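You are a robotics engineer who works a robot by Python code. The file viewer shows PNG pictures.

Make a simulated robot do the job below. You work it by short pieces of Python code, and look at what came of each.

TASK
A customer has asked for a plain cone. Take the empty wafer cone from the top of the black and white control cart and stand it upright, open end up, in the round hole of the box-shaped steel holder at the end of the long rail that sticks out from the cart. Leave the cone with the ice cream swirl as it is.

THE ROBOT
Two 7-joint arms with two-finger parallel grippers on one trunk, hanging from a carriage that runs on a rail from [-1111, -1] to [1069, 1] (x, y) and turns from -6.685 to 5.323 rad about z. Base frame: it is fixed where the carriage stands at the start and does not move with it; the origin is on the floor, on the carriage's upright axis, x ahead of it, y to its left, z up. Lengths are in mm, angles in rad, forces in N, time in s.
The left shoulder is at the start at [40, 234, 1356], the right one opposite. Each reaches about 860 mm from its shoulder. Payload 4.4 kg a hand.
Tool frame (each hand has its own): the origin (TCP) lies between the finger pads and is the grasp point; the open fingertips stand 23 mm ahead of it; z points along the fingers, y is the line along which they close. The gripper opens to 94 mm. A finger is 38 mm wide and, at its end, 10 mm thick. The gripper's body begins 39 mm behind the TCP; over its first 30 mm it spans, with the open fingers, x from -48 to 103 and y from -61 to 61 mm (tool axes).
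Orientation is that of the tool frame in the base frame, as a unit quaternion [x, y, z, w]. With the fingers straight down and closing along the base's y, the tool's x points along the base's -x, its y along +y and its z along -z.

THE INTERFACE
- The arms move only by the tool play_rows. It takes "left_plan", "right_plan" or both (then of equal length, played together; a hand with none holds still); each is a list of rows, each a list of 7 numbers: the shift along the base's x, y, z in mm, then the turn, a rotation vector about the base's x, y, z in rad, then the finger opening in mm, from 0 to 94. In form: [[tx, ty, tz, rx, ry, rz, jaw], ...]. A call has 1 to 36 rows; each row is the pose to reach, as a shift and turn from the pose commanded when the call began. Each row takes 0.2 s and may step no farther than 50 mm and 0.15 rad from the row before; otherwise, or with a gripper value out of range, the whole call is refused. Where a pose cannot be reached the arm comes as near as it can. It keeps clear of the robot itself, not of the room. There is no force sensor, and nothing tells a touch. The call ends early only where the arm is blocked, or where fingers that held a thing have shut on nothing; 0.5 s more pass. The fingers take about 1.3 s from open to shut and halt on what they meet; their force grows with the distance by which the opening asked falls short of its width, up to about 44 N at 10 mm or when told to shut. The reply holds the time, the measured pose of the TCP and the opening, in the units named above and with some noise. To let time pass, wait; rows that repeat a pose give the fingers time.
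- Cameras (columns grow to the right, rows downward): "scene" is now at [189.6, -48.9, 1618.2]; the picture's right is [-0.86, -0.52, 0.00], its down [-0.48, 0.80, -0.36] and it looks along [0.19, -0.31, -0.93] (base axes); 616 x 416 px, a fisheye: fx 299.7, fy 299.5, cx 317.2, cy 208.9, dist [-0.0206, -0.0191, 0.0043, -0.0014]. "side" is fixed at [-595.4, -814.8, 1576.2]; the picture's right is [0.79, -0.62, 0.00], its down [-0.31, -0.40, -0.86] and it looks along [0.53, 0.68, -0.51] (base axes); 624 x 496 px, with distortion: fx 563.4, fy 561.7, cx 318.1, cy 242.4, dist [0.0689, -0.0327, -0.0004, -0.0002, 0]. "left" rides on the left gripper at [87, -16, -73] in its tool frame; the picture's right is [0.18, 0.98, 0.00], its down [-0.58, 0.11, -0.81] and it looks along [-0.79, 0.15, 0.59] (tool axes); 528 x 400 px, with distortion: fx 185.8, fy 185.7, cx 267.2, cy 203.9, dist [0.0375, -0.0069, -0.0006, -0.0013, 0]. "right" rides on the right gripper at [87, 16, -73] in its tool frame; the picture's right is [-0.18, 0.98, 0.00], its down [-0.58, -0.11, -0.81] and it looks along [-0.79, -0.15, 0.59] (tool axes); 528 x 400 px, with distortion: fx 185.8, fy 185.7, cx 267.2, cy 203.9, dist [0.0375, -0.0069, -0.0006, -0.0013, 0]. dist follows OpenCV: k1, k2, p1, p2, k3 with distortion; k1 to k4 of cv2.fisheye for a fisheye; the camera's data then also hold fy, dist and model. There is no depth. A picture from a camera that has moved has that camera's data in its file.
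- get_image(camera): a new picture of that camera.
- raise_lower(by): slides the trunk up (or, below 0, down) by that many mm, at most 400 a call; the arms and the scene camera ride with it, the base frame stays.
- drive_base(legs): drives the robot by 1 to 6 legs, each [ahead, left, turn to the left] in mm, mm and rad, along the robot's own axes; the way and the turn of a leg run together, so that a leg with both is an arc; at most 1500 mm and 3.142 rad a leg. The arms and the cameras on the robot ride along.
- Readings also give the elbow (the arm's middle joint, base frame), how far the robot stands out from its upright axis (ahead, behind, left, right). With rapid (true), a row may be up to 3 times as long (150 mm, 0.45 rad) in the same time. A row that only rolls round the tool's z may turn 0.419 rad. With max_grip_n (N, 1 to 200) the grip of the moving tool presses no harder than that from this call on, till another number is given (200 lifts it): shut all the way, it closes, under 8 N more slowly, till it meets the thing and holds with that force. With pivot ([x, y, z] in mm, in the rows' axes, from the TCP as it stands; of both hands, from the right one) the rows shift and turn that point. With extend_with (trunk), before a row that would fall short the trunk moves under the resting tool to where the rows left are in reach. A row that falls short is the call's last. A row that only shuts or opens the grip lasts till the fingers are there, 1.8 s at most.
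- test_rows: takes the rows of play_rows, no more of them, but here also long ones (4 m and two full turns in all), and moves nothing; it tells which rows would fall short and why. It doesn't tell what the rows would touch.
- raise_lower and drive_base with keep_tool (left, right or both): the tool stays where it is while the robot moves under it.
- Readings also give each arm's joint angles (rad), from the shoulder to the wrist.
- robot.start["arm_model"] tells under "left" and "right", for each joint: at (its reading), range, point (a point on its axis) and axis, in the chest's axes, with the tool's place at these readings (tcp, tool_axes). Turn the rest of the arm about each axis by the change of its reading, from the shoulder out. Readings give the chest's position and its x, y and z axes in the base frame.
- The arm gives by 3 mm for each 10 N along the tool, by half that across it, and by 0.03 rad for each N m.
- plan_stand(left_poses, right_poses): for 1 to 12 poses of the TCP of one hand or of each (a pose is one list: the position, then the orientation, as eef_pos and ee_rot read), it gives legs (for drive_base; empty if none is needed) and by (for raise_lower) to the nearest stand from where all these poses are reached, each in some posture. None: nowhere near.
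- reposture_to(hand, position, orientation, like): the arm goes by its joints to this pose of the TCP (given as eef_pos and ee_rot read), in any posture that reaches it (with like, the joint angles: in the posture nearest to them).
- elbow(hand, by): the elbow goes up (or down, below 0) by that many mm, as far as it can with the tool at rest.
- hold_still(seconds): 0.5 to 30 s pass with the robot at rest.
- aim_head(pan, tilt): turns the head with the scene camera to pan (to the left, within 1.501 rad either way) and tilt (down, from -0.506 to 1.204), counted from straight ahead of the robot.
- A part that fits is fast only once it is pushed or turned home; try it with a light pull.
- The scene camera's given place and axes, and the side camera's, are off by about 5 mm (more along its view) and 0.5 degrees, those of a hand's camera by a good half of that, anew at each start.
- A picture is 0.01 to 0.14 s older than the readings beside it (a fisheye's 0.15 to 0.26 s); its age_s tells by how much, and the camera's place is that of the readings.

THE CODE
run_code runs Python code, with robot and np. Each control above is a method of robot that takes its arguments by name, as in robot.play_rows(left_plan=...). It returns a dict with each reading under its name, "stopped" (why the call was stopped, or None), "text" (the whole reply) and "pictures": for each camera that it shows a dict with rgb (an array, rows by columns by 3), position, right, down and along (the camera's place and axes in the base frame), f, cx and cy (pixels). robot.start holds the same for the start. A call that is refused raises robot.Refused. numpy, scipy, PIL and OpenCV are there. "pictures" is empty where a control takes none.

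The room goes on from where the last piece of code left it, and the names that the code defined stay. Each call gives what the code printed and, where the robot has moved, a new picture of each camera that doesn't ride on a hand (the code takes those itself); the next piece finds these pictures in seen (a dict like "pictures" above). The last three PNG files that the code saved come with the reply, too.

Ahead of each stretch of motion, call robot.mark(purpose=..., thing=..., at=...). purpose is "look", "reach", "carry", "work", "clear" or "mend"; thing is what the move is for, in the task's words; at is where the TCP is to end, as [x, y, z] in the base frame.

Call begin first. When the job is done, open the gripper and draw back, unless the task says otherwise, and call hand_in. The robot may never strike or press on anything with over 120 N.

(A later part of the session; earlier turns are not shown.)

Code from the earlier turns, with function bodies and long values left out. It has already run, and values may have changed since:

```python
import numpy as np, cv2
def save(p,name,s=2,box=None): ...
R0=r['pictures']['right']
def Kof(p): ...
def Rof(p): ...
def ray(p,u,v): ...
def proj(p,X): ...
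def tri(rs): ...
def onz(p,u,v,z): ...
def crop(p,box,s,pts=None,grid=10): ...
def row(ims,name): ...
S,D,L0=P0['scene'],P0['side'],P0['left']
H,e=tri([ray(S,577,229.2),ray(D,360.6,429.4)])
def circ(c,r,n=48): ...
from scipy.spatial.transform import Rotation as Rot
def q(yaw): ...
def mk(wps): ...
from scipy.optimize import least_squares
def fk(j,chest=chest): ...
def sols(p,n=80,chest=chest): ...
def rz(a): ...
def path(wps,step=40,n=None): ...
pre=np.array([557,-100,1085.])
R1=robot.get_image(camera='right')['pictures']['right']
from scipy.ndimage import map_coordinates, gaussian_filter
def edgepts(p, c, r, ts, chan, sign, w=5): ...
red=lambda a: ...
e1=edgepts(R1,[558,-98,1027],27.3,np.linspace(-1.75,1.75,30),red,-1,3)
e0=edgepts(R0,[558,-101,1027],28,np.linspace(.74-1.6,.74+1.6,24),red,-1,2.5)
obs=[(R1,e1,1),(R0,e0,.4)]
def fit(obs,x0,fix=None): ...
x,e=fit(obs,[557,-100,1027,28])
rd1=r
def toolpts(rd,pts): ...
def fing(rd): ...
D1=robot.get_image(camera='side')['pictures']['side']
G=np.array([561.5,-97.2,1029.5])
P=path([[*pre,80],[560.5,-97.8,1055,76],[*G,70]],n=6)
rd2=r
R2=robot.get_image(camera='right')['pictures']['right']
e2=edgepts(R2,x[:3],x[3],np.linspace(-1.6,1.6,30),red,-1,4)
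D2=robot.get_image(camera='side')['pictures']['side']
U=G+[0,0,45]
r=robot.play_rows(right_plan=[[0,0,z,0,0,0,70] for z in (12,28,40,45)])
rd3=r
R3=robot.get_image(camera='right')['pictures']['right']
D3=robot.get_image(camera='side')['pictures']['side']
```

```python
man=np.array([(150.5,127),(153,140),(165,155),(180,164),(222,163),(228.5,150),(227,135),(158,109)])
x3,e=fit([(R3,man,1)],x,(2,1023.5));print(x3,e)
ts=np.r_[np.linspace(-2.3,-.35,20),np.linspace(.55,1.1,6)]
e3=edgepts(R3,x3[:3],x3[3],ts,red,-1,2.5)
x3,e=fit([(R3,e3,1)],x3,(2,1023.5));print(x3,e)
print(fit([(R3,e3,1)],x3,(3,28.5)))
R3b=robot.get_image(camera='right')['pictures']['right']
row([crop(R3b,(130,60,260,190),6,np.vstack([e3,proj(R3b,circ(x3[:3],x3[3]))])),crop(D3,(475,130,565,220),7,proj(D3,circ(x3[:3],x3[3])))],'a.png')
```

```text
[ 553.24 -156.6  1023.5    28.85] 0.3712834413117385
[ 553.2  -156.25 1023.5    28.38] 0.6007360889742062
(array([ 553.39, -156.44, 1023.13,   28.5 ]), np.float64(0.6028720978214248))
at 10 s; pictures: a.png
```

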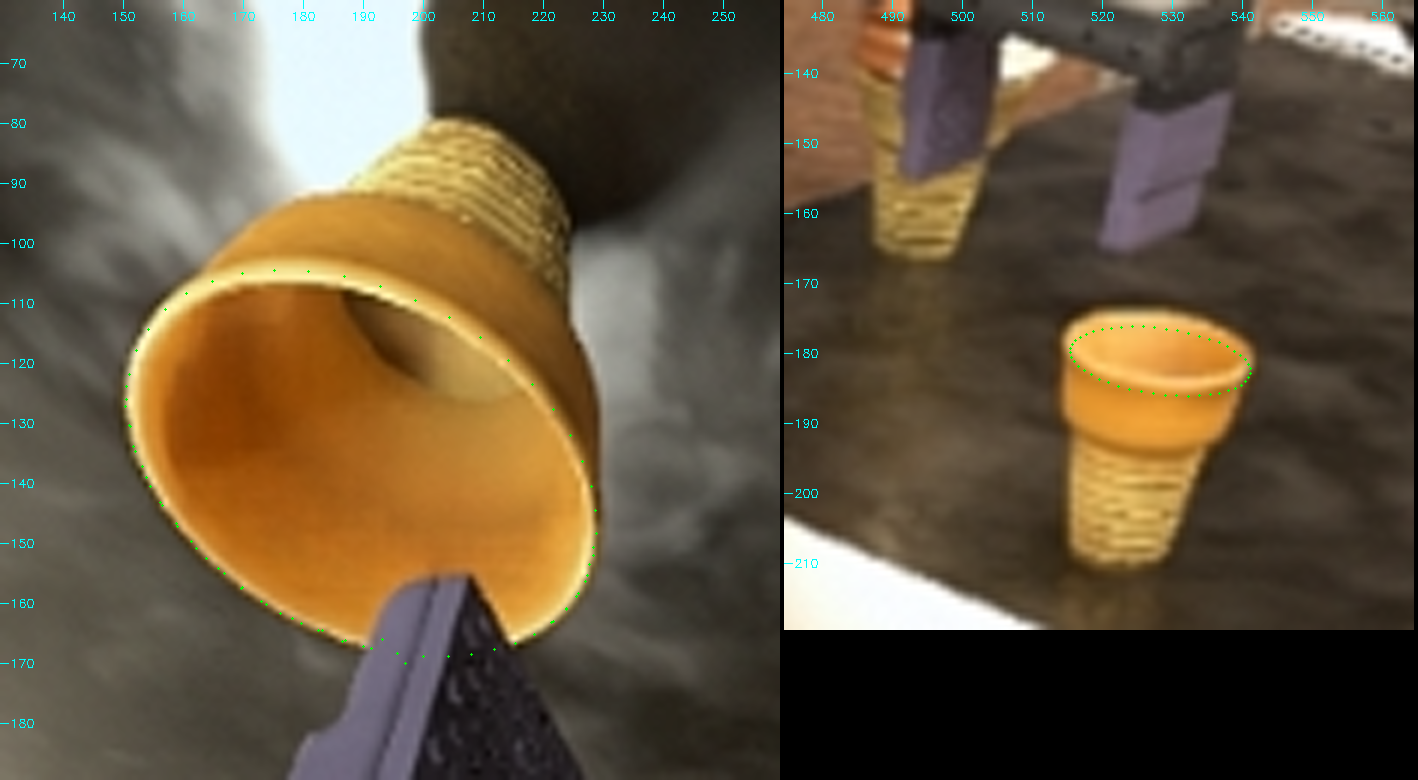

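```python
G=np.array([553.3,-156.0,1029.5])
robot.mark(purpose="mend",thing="empty wafer cone",at=list(G))
c=np.array(rd3['right_eef_pos'])
P=path([[*c,71],[555,-145,1068,82],[G[0],G[1],1055,82]],n=5)
r=robot.play_rows(right_plan=[[*(p[:3]-c),0,0,0,p[3]] for p in P]);rd4=r
print(r['stopped'],r['right_eef_pos'],r['right_ee_rot'],r['right_finger_gap'])
R4=robot.get_image(camera='right')['pictures']['right']
e4=edgepts(R4,x3[:3],x3[3],np.linspace(-1.5,1.5,30),red,-1,4)
x4,e=fit([(R4,e4,1)],x3,(2,1023.5));print(x4,e)
ims=[crop(R4,(170,60,380,260),3,e4)]
if e<.5 and np.linalg.norm(x4[:2]-G[:2])<4:
    G[:2]=x4[:2];c=np.array(r['right_eef_pos'])
    r=robot.play_rows(right_plan=[[*((G-c)*s),0,0,0,j] for s,j in ((.25,80),(.6,76),(.88,72),(1,70))]);rd5=r
    print(r['stopped'],r['right_eef_pos'],r['right_ee_rot'],r['right_finger_gap'])
    R5=robot.get_image(camera='right')['pictures']['right']
    e5=edgepts(R5,x4[:3],x4[3],np.linspace(-1.5,1.5,30),red,-1,4)
    print(fit([(R5,e5,1)],x4,(2,1023.5)),fit([(R5,e5,1),(R4,e4,1)],x4))
    ims.append(crop(R5,(170,60,380,260),3,e5))
row(ims,'a.png')
```

```text
None [552.1, -158.2, 1054.5] [0.0, 1.0, 0.0, 0.001] 82.0
[ 553.96 -157.44 1023.5    28.43] 0.10979177385084553
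None [556.1, -155.5, 1029.9] [0.0, 1.0, 0.001, -0.001] 68.8
(array([ 552.24, -157.71, 1023.5 ,   28.12]), np.float64(0.1402986753811746)) (array([ 558.78, -158.59, 1017.53,   30.16]), np.float64(0.2770163428767924))
at 13 s; pictures: scene, side, a.png
```

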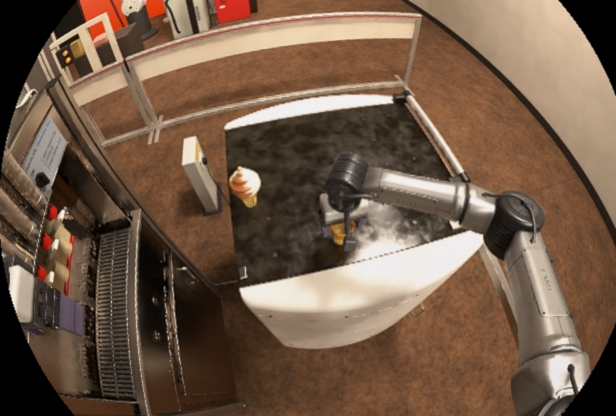

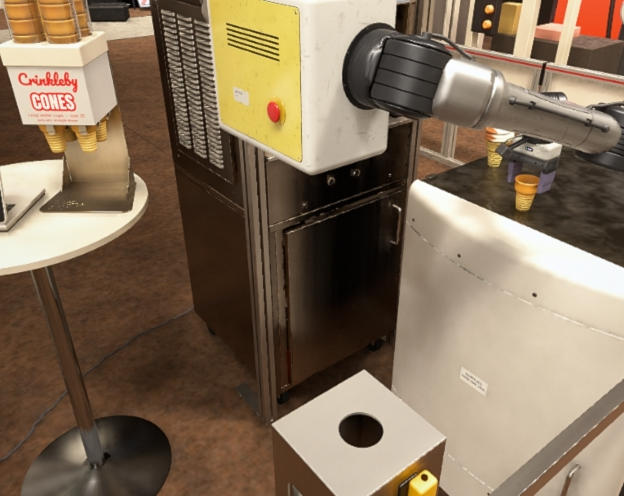

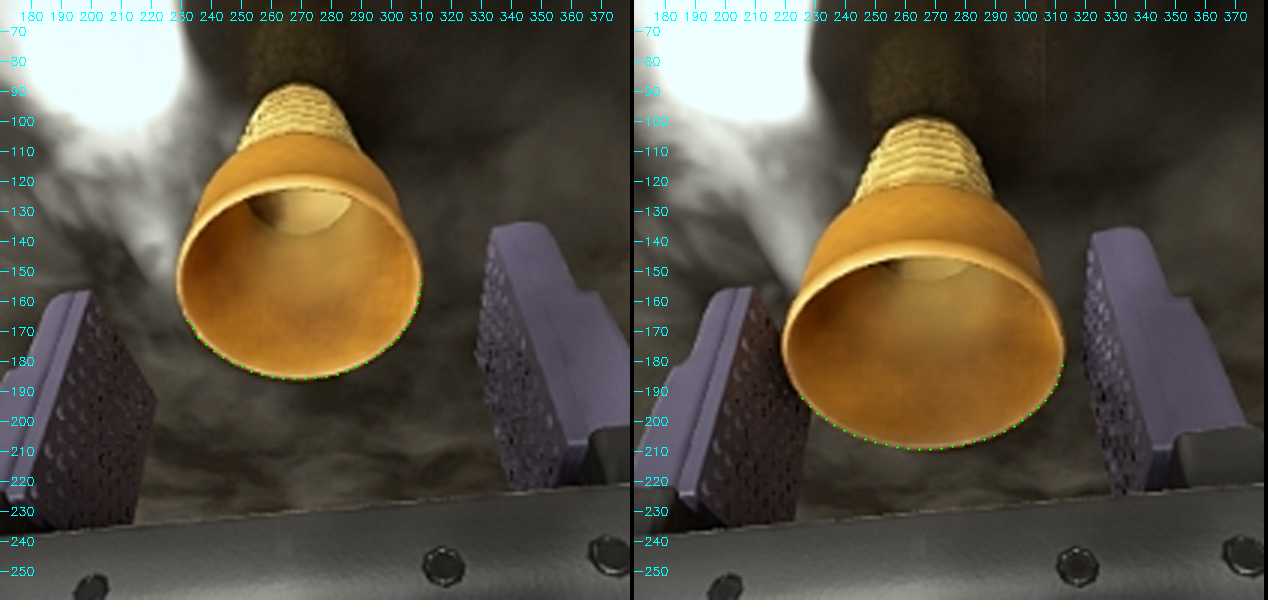

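```python
robot.mark(purpose="reach",thing="empty wafer cone",at=[554.5,-157,1029])
r=robot.play_rows(right_plan=[[-1.5,-1.5,-1,0,0,0,65],[-1.5,-1.5,-1,0,0,0,0]],max_grip_n=5);rd6=r
print(r['text'])
R6=robot.get_image(camera='right')['pictures']['right']
D6=robot.get_image(camera='side')['pictures']['side']
row([crop(R6,(170,60,380,260),3.5),crop(D6,(485,140,575,220),8)],'a.png')
```

```text
clock: 14.1
left_eef_pos: [315.9, 306.4, 1372.9]
left_ee_rot: [-0.001, 1.0, 0.0, 0.001]
left_finger_gap: 94.1
left_joint angles: [-0.157, 2.103, 0.557, 2.334, 2.196, -1.452, 0.92]
left_elbow: [98.4, 550.2, 1557.2]
right_eef_pos: [554.5, -158.7, 1028.3]
right_ee_rot: [0.0, 1.0, 0.001, 0.0]
right_finger_gap: 57.1
right_joint angles: [1.204, 0.567, -1.491, 1.546, -1.876, 1.445, -2.155]
right_elbow: [351.5, -411.2, 1240.4]
right joints allow a turn about the tool's z of: [5.585, -0.873]
trunk travel left (down, up): [-493.0, 277.0]
robot x, y, heading: [1.1, -1.8, 0.002]
stands out: [607.0, 94.0, 630.0, 482.0]
chest position: [0.0, -0.2, 1355.6]
chest axes: [[1.0, 0.0, 0.0001], [0.0, 1.0, 0.0], [-0.0001, 0.0, 1.0]]
head pan, tilt: [-0.25, 0.998]
at 14 s; pictures: scene, side, a.png
```

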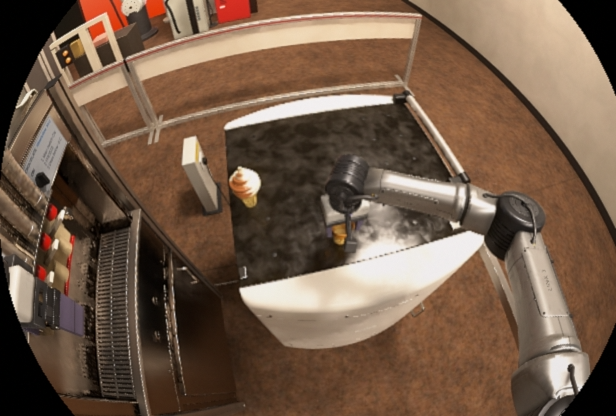

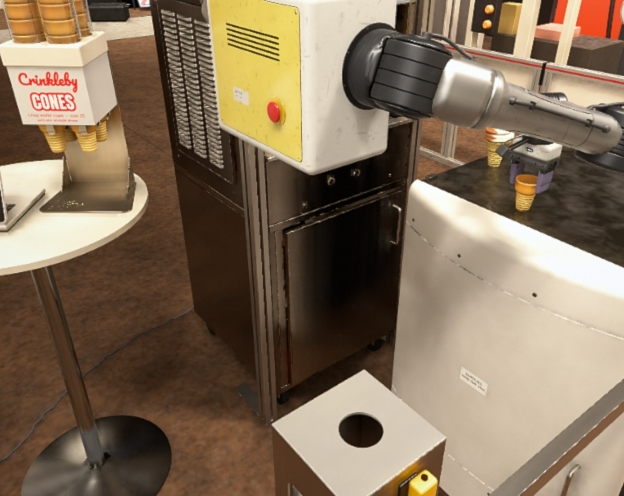

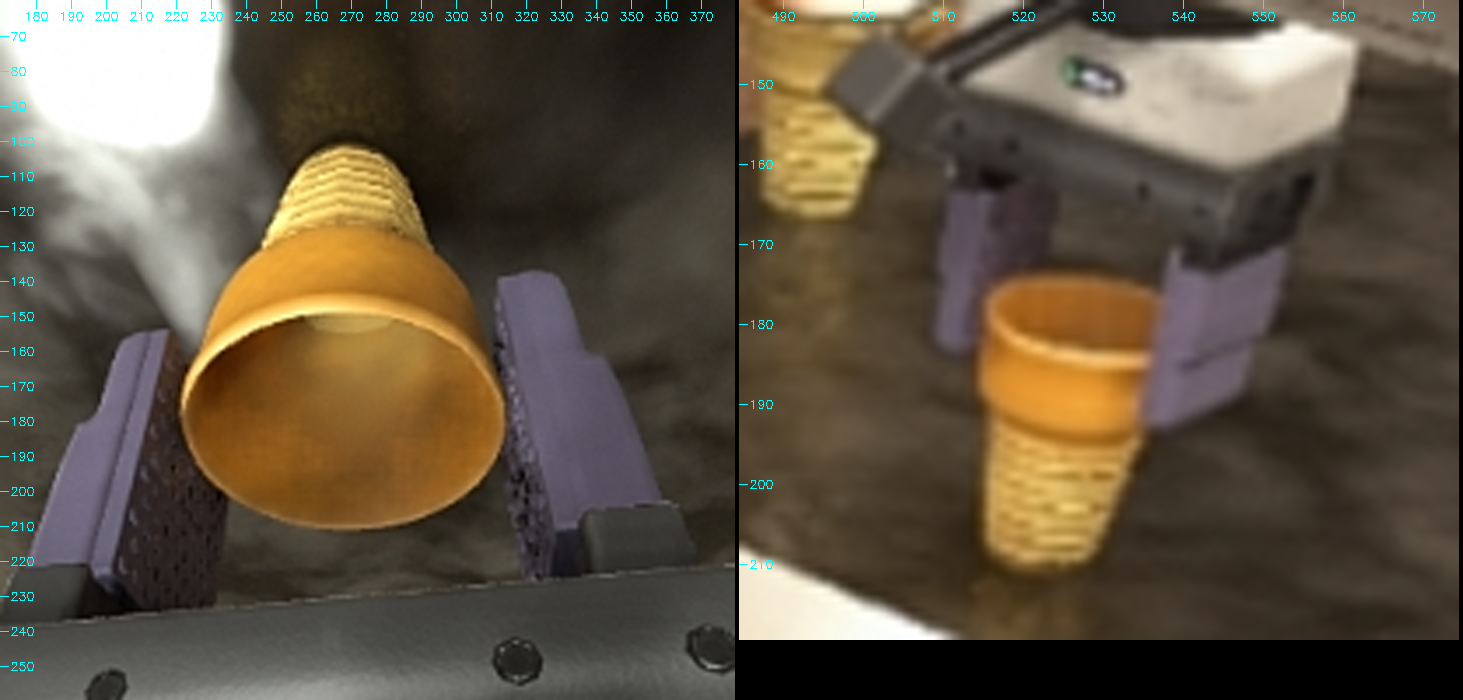

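```python
robot.mark(purpose="carry",thing="empty wafer cone",at=[-302,-515,1135])
r=robot.raise_lower(by=200);rd7=r;print(r['text'])
R7=robot.get_image(camera='right')['pictures']['right']
L7=robot.get_image(camera='left')['pictures']['left']
row([crop(R7,(170,60,380,260),3),crop(L7,(0,0,528,400),1.8,grid=40)],'a.png')
```

```text
clock: 17.2
left_eef_pos: [315.2, 305.5, 1571.1]
left_ee_rot: [-0.001, 1.0, 0.0, 0.0]
left_finger_gap: 94.1
left_joint angles: [-0.157, 2.103, 0.559, 2.334, 2.196, -1.452, 0.922]
left_elbow: [97.9, 551.0, 1753.0]
right_eef_pos: [552.9, -156.8, 1229.1]
right_ee_rot: [0.0, 1.0, 0.001, 0.0]
right_finger_gap: 57.1
right_joint angles: [1.204, 0.569, -1.491, 1.55, -1.876, 1.445, -2.155]
right_elbow: [350.2, -411.0, 1441.0]
trunk travel left (down, up): [-693.0, 77.0]
robot x, y, heading: [1.1, -1.8, 0.002]
stands out: [607.0, 94.0, 630.0, 482.0]
chest position: [-0.2, 0.2, 1557.5]
chest axes: [[1.0, 0.0, 0.0], [0.0, 1.0, 0.0], [0.0, 0.0, 1.0]]
head pan, tilt: [-0.25, 0.998]
at 17 s; pictures: scene, side, a.png
```

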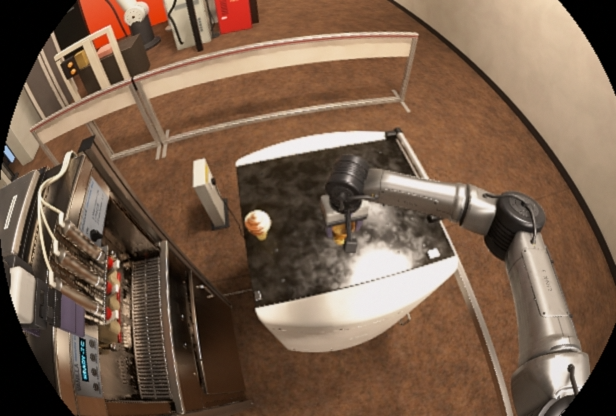

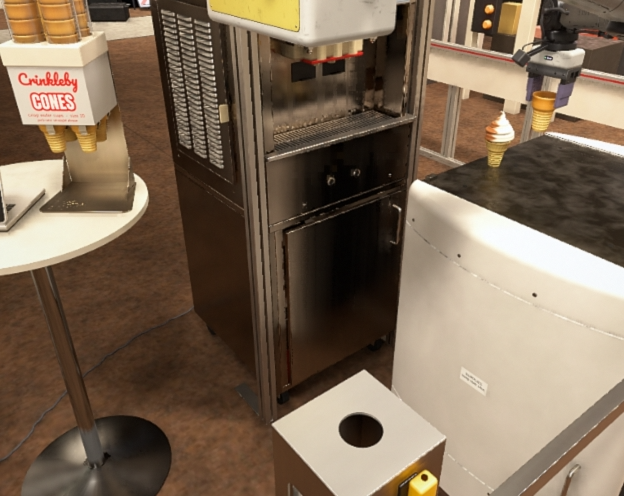

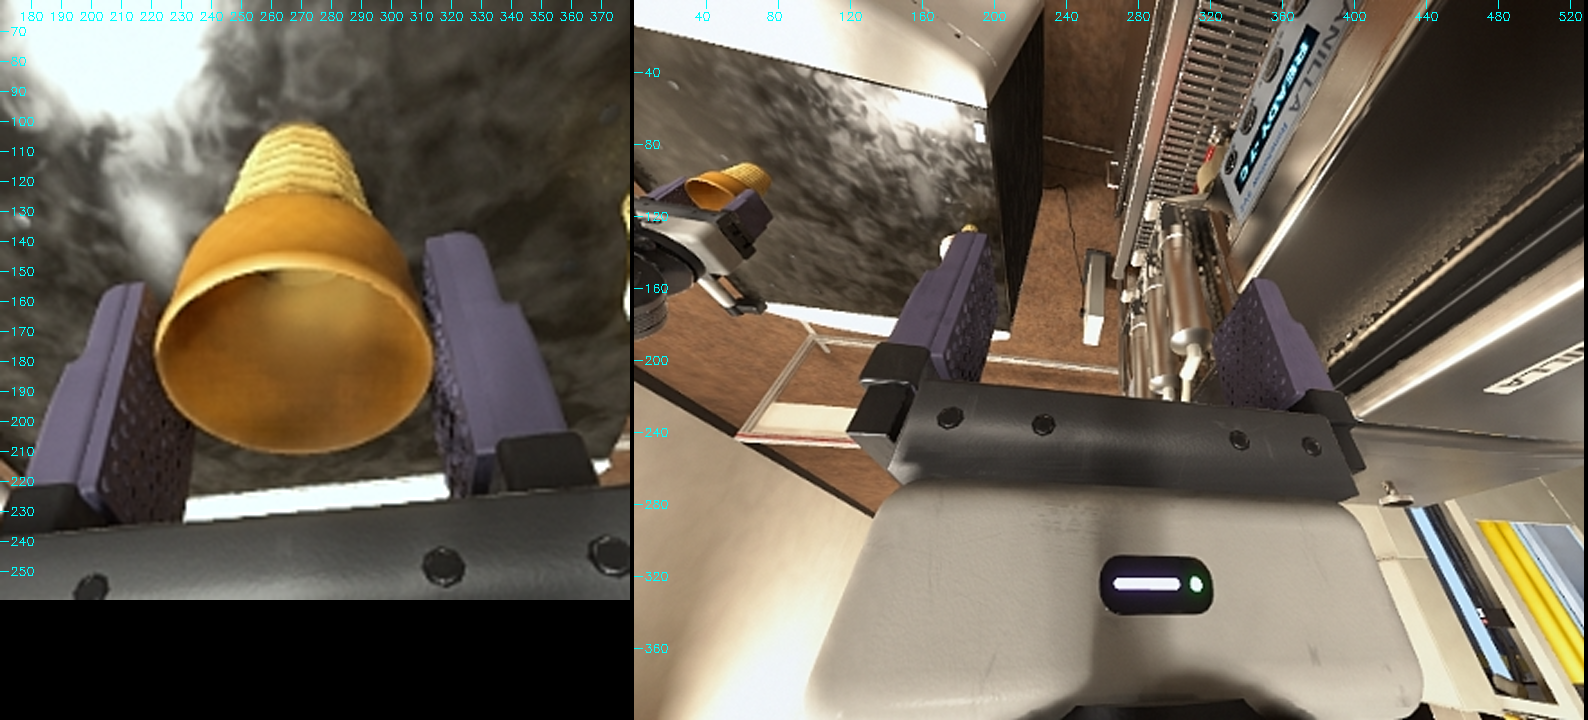

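```python
D7=seen['side']
robot.mark(purpose="carry",thing="empty wafer cone",at=[-302,-515,1135])
r=robot.drive_base(legs=[[0,0,-1.74]]);rd8=r;print(r['text'])
R8=robot.get_image(camera='right')['pictures']['right']
D8=robot.get_image(camera='side')['pictures']['side']
row([crop(R8,(120,20,400,240),4,proj(R8,circ(H,23)),grid=20)],'a.png')
row([crop(D8,(260,220,480,496),4,proj(D8,fing(rd8)),grid=20)],'b.png')
```

```text
clock: 21.7
left_eef_pos: [241.6, -366.7, 1571.6]
left_ee_rot: [0.769, 0.639, 0.0, 0.0]
left_finger_gap: 94.1
left_joint angles: [-0.157, 2.105, 0.559, 2.334, 2.197, -1.454, 0.922]
left_elbow: [518.6, -198.8, 1756.3]
right_eef_pos: [-258.4, -515.5, 1227.6]
right_ee_rot: [0.769, 0.639, 0.0, 0.001]
right_finger_gap: 57.1
right_joint angles: [1.204, 0.569, -1.491, 1.55, -1.876, 1.445, -2.155]
right_elbow: [-470.2, -272.5, 1439.7]
trunk travel left (down, up): [-694.0, 76.0]
robot x, y, heading: [1.9, -0.1, -1.754]
stands out: [607.0, 94.0, 630.0, 482.0]
chest position: [-0.3, 0.2, 1557.5]
chest axes: [[-0.1845, -0.9828, 0.0], [0.9828, -0.1845, -0.0001], [0.0001, 0.0, 1.0]]
head pan, tilt: [-0.25, 0.998]
at 22 s; pictures: scene, side, a.png, b.png
```

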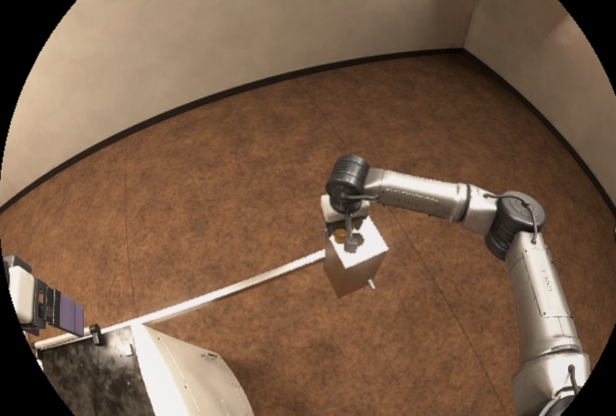

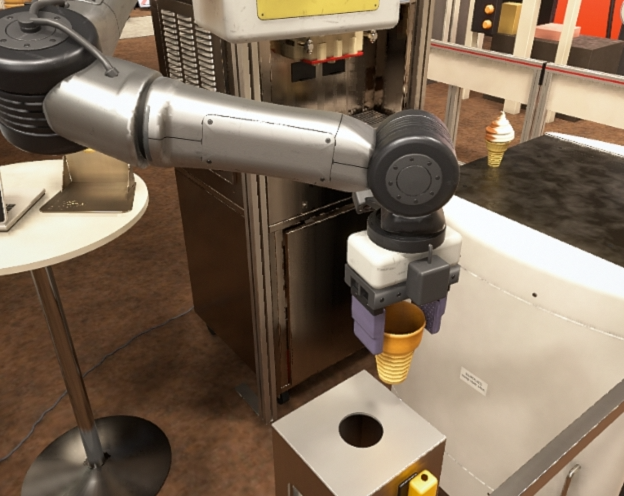

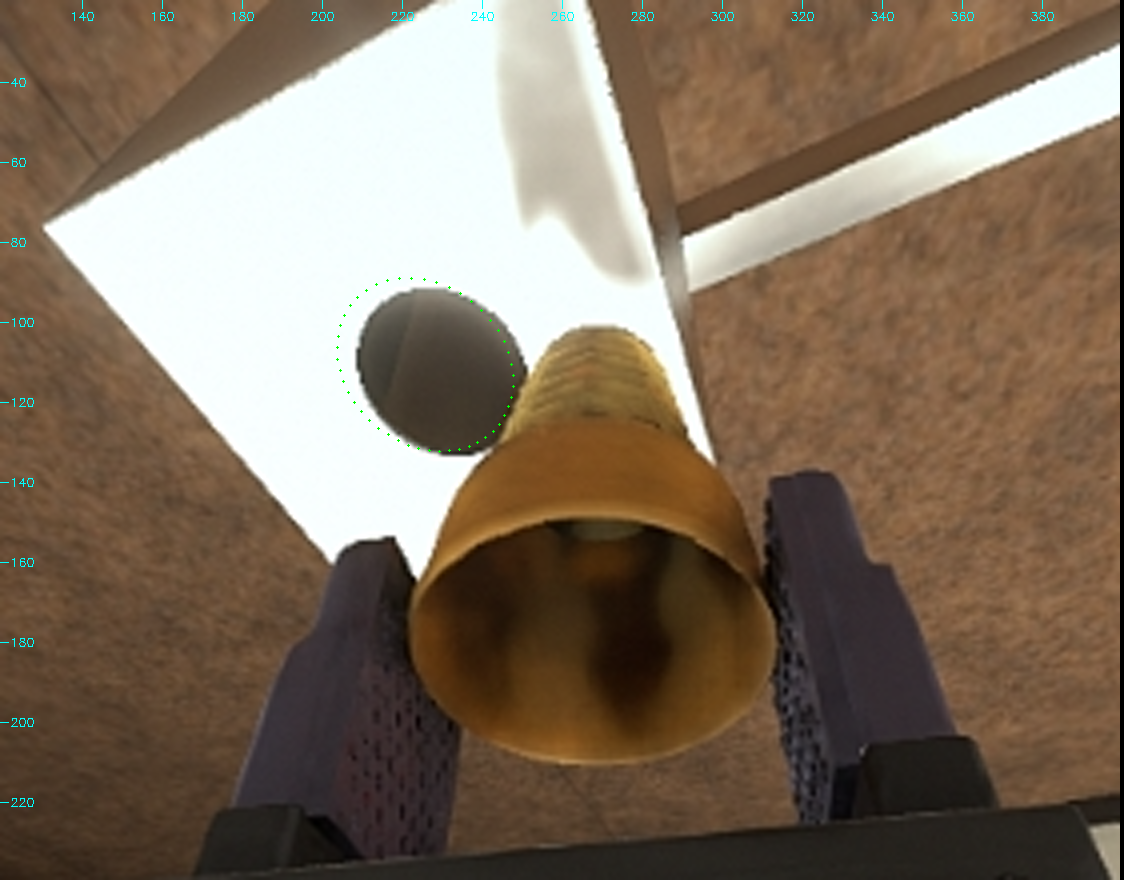

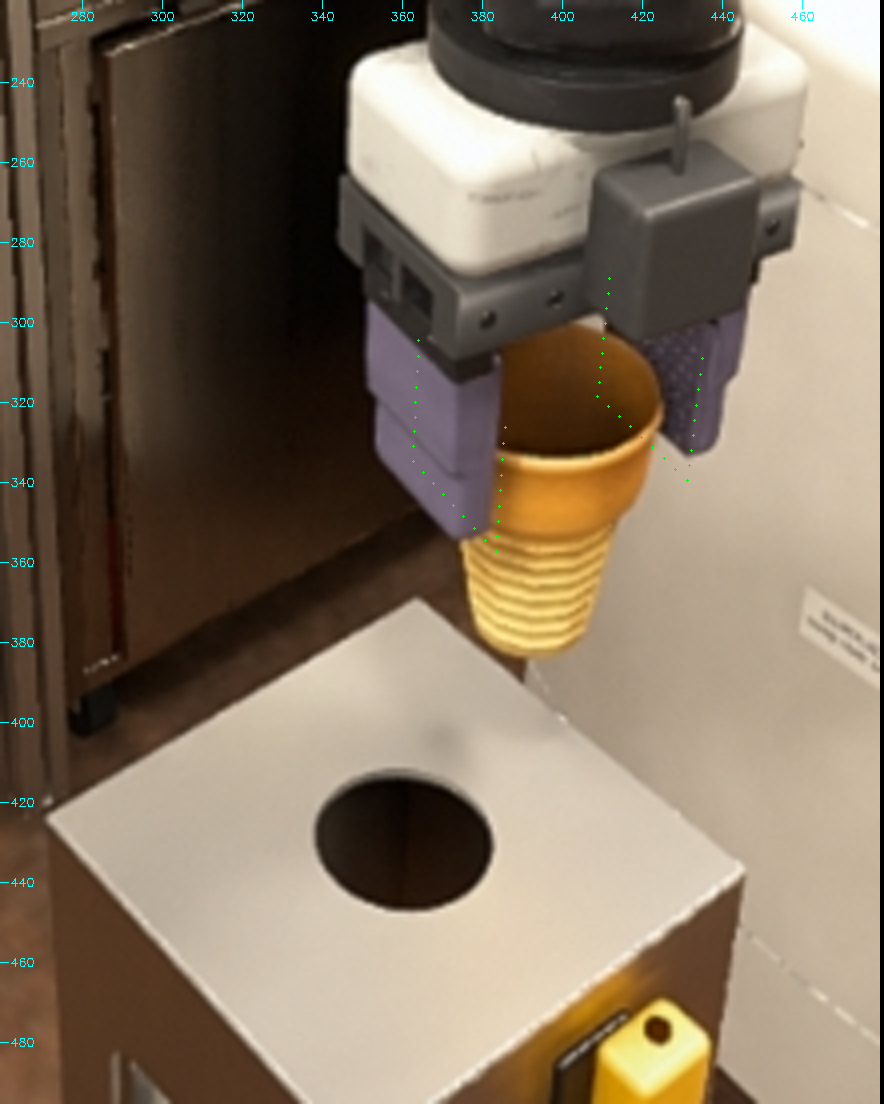

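```python
hd=-1.754
tcp=np.array(rd8['right_eef_pos'])
c0=toolpts(rd8,[[2,0,5]])[0]
e8=edgepts(R8,c0,28.3,np.linspace(-1.4,1.4,30)+hd,lambda a:a[...,0]-a[...,2],-1,4)
# same grip, seen against the dark cart
e7=edgepts(R7,toolpts(rd7,[[2,0,5]])[0],28.3,np.linspace(-1.8,1.8,40),red,-1,4)
xr,e=fit([(R8,e7,1)],np.r_[c0,28.5],(3,28.6));print('rim',xr,e,xr[:3]-tcp)
blue=lambda a:a[...,2]
eh=edgepts(R8,[-298,-517,1102],22.5,np.linspace(.5,4.4,30),blue,1,4)
ed=edgepts(D8,H,23.4,np.linspace(2.2,5.7,30),red,1,3)
print('hole',fit([(R8,eh,1),(D8,ed,1)],np.r_[H,23]))
rimD=np.array([(425.3,321),(423,312),(416,305),(408,301),(420,330.5),(410,335.5),(398,337),(386,335.5)])
xd,e=fit([(D8,rimD,1)],xr,(2,xr[2]));print('rim by side',xd,e)
off=xr[:3]-xd[:3];print(off)
def corr(p):
    p=dict(p);p['position']=p['position']+off_perp;return p
dd=xr[:3]-D8['position'];dd/=np.linalg.norm(dd);off_perp=off-dd*(off@dd);print(off_perp)
Dc=corr(D8)
xh,e=fit([(R8,eh,1),(Dc,ed,1)],np.r_[H,23]);print('hole corr',xh,e,fit([(R8,eh,1)],xh,(2,xh[2])),fit([(Dc,ed,1)],xh,(2,xh[2])))
def model(c): return np.vstack([circ(c,28.6),circ(c-[0,0,22],26),circ(c-[0,0,29],22),circ(c-[0,0,72],16.5)])
row([crop(R8,(190,70,330,220),5.5,np.vstack([model(xr[:3]),eh])),crop(Dc,(325,290,445,455),6,np.vstack([proj(Dc,model(xr[:3])),proj(Dc,circ(xh[:3],xh[3])),proj(Dc,fing(rd8))]))] if False else [crop(R8,(190,70,330,220),5.5,np.vstack([proj(R8,model(xr[:3])),eh])),crop(Dc,(325,290,445,455),6,np.vstack([proj(Dc,model(xr[:3])),proj(Dc,circ(xh[:3],xh[3])),proj(Dc,fing(rd8))]))],'a.png')
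```

```text
rim [-254.86 -516.63 1220.8    28.6 ] 0.2375134226064858 [ 3.54 -1.13 -6.8 ]
hole (array([-301.54, -516.73, 1101.13,   21.94]), np.float64(1.644848689205399))
rim by side [-252.53 -503.54 1220.8    32.03] 0.1672374537417004
[ -2.33 -13.08  -0.  ]
[ 2.49 -8.86 -5.04]
hole corr [-299.28 -522.22 1096.51   24.07] 0.7678038985022881 (array([-300.72, -520.98, 1096.51,   23.32]), np.float64(0.15233609477868962)) (array([-299.25, -523.33, 1096.51,   23.45]), np.float64(0.07932962864161872))
at 22 s; pictures: a.png
```

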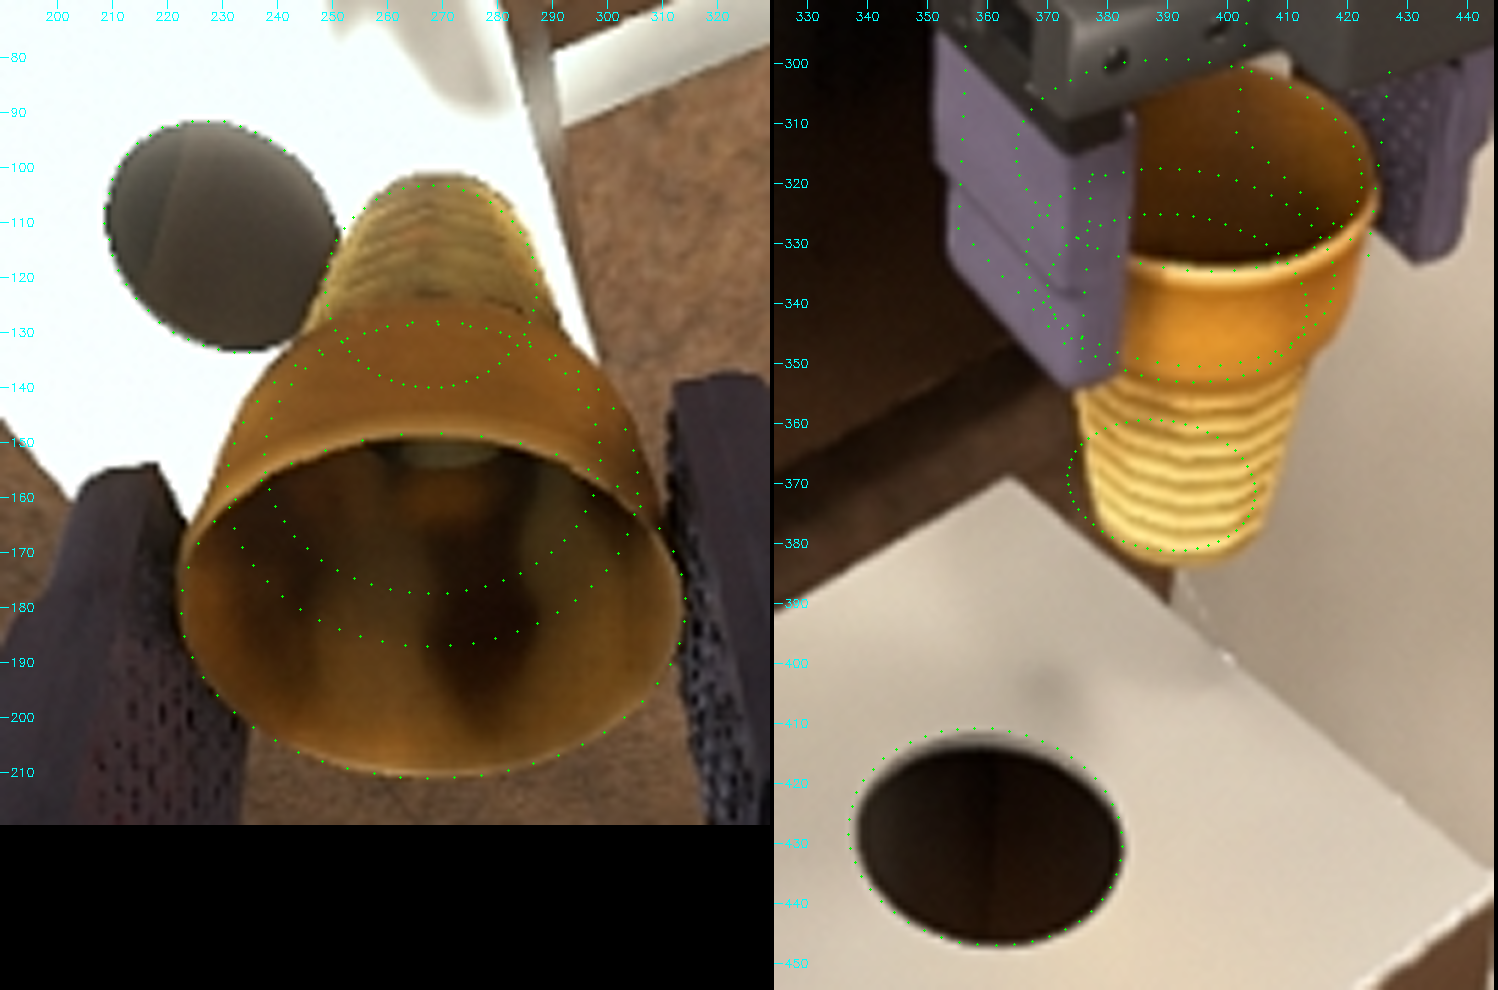

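```python
s=least_squares(lambda c:[np.linalg.norm(onz(D8,*uv,xr[2])[:2]-c)-28.9 for uv in rimD],xr[:2]);print(s.x,s.fun)
off=xr[:3]-np.r_[s.x,xr[2]];off_perp=off-dd*(off@dd);print(off_perp);Dc=corr(D8)
for z in (1094,1097,1100,1103): print(fit([(R8,eh,1)],xh,(2,z))[0],fit([(Dc,ed,1)],xh,(2,z))[0])
# cone foot from both views
bR=np.array([(256.5,107),(261,102.3),(269,100.8),(277,101.3),(283,105)])
bD=np.array([(378.5,375),(382,381),(392,383.8),(401,382),(406,377.5)])
print('foot',fit([(R8,bR,1),(Dc,bD,1)],np.r_[xr[:2],1148,16]))
def model(c): return np.vstack([circ(c,28.6),circ(c-[0,0,24],26.5),circ(c-[0,0,29],22.5),circ(c-[0,0,75],15.5)])
row([crop(R8,(190,70,330,220),5.5,proj(R8,model(xr[:3]))),crop(Dc,(325,290,445,455),6,np.vstack([proj(Dc,model(xr[:3])),proj(Dc,fing(rd8))]))],'a.png')
```

```text
[-250.83 -507.17] [-1.02  0.05  1.7   2.91 -0.55  0.47  1.55  2.68]
[ 0.28 -5.68 -4.5 ]
[-301.67 -522.05 1094.     23.61] [-299.58 -518.23 1094.     23.6 ]
[-300.53 -520.77 1097.     23.27] [-301.44 -520.13 1097.     23.45]
[-299.4  -519.48 1100.     22.92] [-303.29 -522.02 1100.     23.3 ]
[-298.26 -518.2  1103.     22.58] [-305.15 -523.92 1103.     23.16]
foot (array([-253.42, -515.47, 1143.21,   14.79]), np.float64(0.7174067429575091))
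at 22 s; pictures: a.png
```

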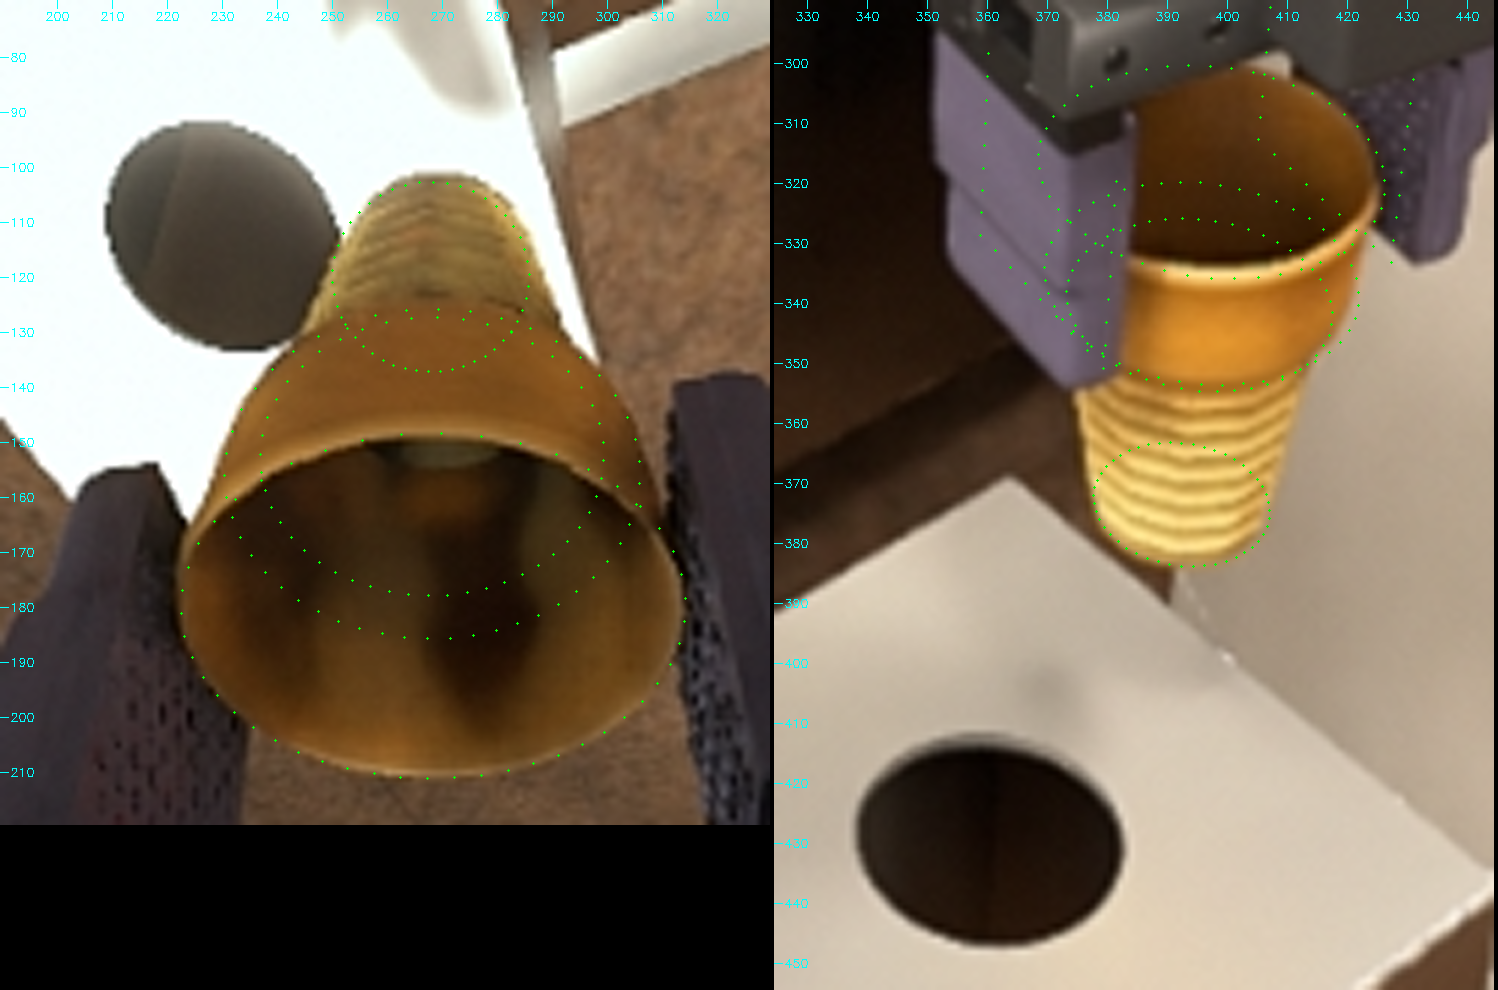

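```python
robot.mark(purpose="carry",thing="empty wafer cone",at=list(tcp+[-46.5,-4.5,-96]))
rows=[[-46.5*s,-4.5*s,z,0,0,0,0] for s,z in ((.1,-1),(.35,-5),(.65,-12),(.88,-20),(.98,-29),(1,-38),(1,-47),(1,-56),(1,-63),(1,-67))]
r=robot.play_rows(right_plan=rows);rd9=r
print(r['stopped'],r['right_eef_pos'],r['right_ee_rot'],r['right_finger_gap'])
R9=robot.get_image(camera='right')['pictures']['right']
D9=corr(robot.get_image(camera='side')['pictures']['side'])
Hh=np.array([-300.7,-520.5,1096.8])
c9=xr[:3]+R9['position']-R8['position'];print(c9)
ideal=np.r_[Hh[:2],c9[2]]
row([crop(R9,(190,70,330,220),5.5,proj(R9,np.vstack([circ(Hh,23.3),circ(ideal,28.6)]))),crop(D9,(310,335,420,460),7,proj(D9,np.vstack([circ(Hh,23.3),circ(ideal,28.6)])))],'a.png')
```

```text
None [-303.0, -519.3, 1161.7] [0.769, 0.639, 0.0, 0.0] 57.1
[-300.36 -521.63 1154.4 ]
at 24 s; pictures: scene, side, a.png
```

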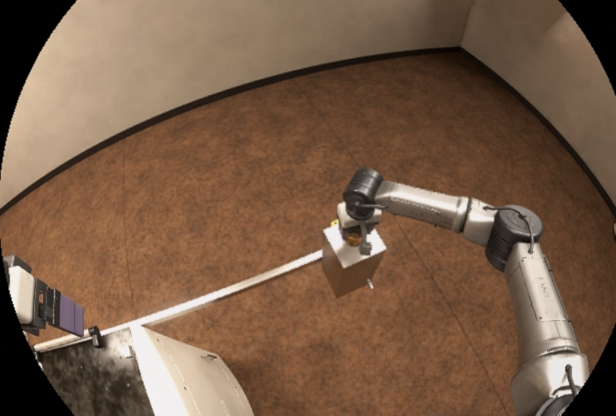

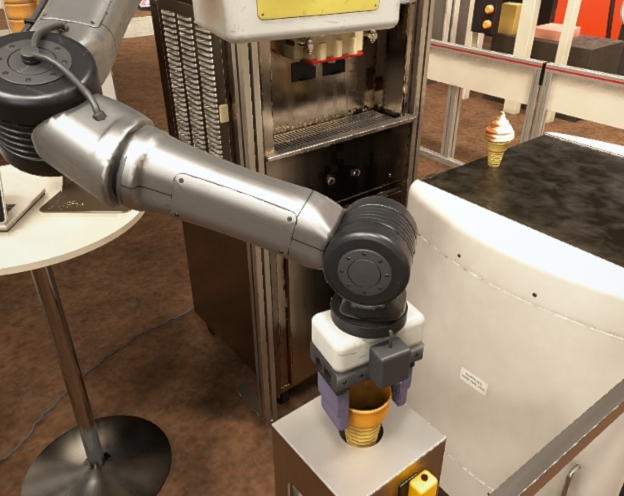

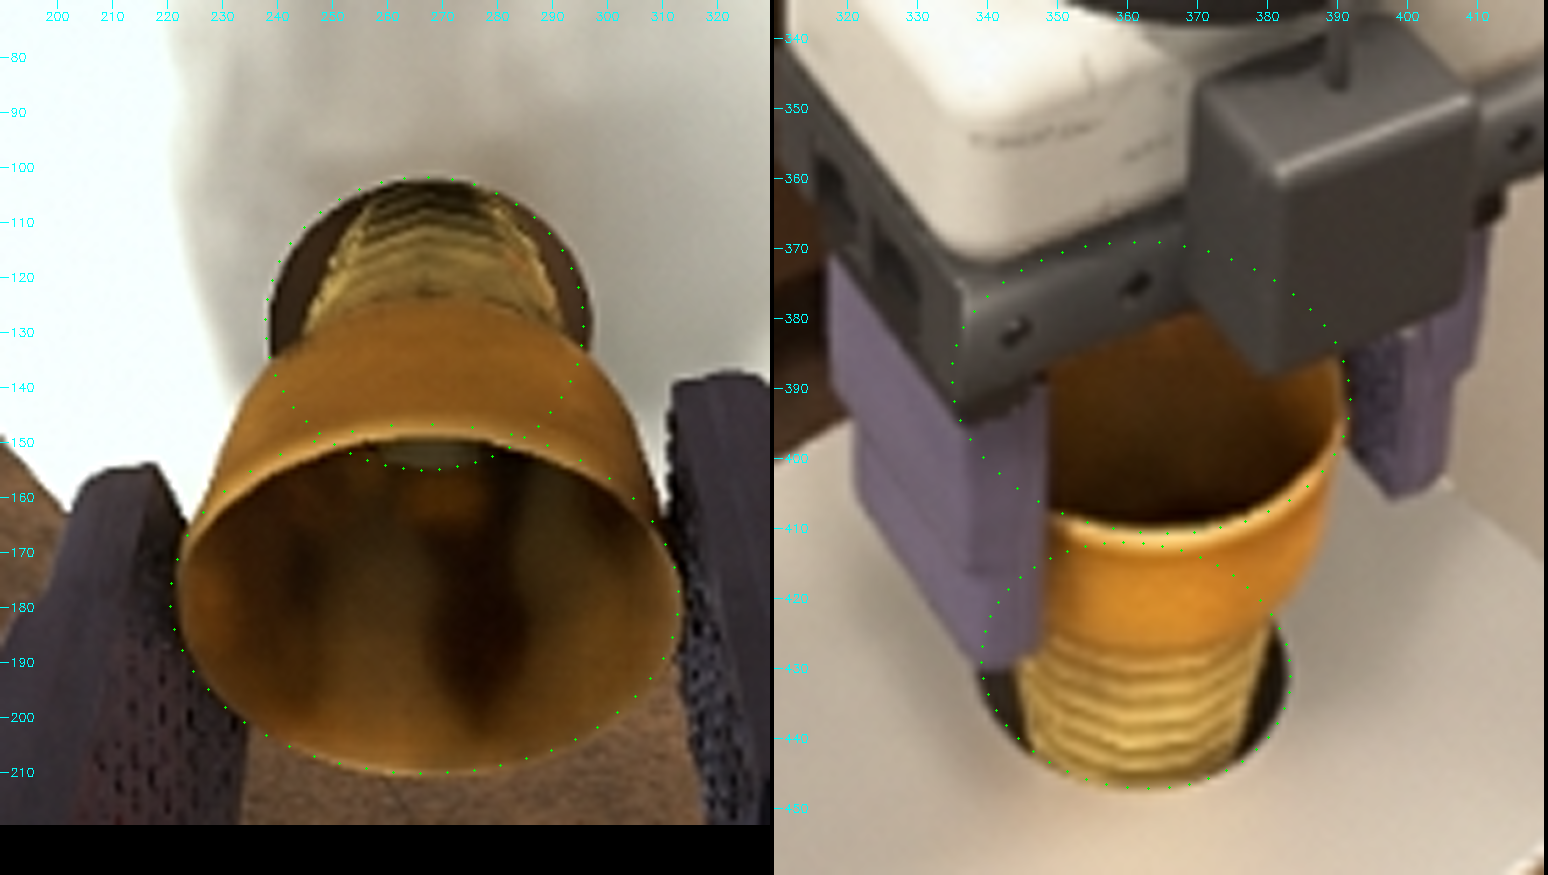

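```python
robot.mark(purpose="carry",thing="empty wafer cone",at=[-303,-518.5,1130.5])
r=robot.play_rows(right_plan=[[0,.7*s,-31*s,0,0,0,0] for s in (.12,.36,.6,.79,.92,1)]);rd10=r
print(r['stopped'],r['right_eef_pos'],r['right_ee_rot'],r['right_finger_gap'])
R10=robot.get_image(camera='right')['pictures']['right']
D10=corr(robot.get_image(camera='side')['pictures']['side'])
row([crop(R10,(190,70,330,220),5.5,np.vstack([proj(R10,circ(Hh,23.3)),proj(R8,circ(xr[:3],28.6))])),crop(D10,(310,345,420,470),7,proj(D10,circ(Hh,23.3)))],'a.png')
```

```text
None [-302.8, -520.5, 1132.7] [0.769, 0.639, 0.0, 0.002] 57.1
at 26 s; pictures: scene, side, a.png
```

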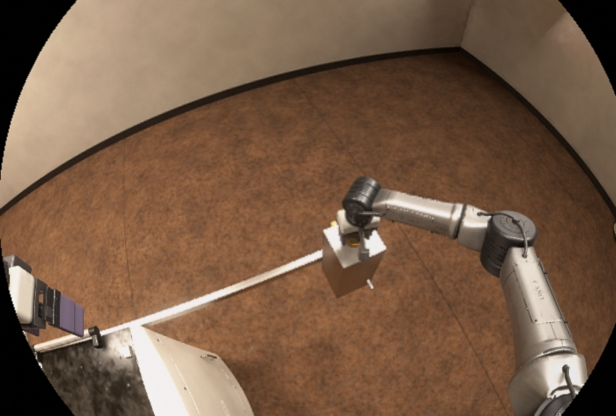

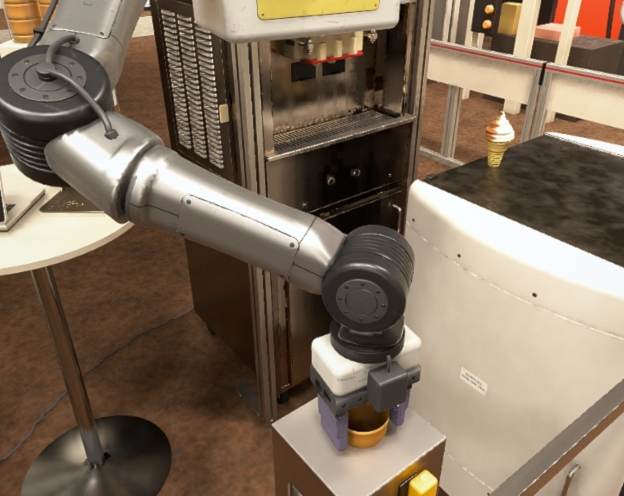

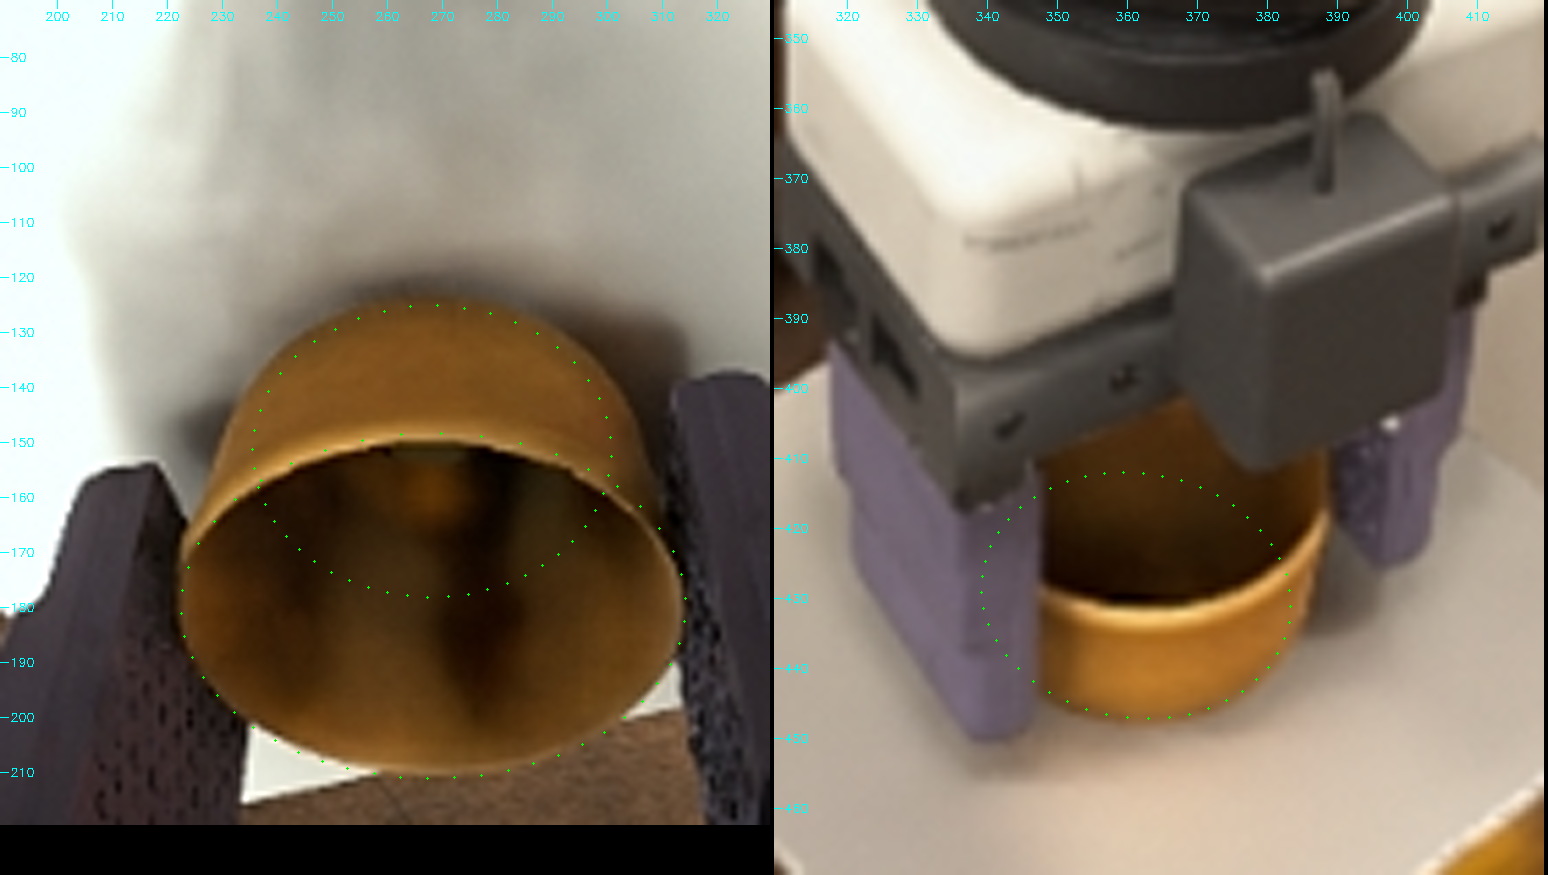

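```python
robot.mark(purpose="clear",thing="empty wafer cone",at=[-293,-490,1262])
rows=[[0,0,0,0,0,0,76]]+[[10*s,30*s,z,0,0,0,j] for s,z,j in ((0,6,82),(0,22,90),(.05,46,94),(.3,75,94),(.62,102,94),(.88,121,94),(1,130,94))]
r=robot.play_rows(right_plan=rows);rd11=r
print(r['stopped'],r['right_eef_pos'],r['right_ee_rot'],r['right_finger_gap'])
R11=robot.get_image(camera='right')['pictures']['right']
D11=corr(robot.get_image(camera='side')['pictures']['side'])
ideal=np.r_[Hh[:2],1124]
row([crop(R11,(210,50,330,170),6,proj(R11,circ(ideal,28.6))),crop(D11,(305,355,420,470),7,proj(D11,circ(ideal,28.6)))],'a.png')
row([crop(D,(470,100,530,180),7),crop(D7,(470,100,530,180),7),crop(D11,(470,100,530,180),7)],'b.png')
```

```text
None [-294.2, -488.8, 1258.9] [0.769, 0.639, -0.001, 0.001] 94.1
at 28 s; pictures: scene, side, a.png, b.png
```

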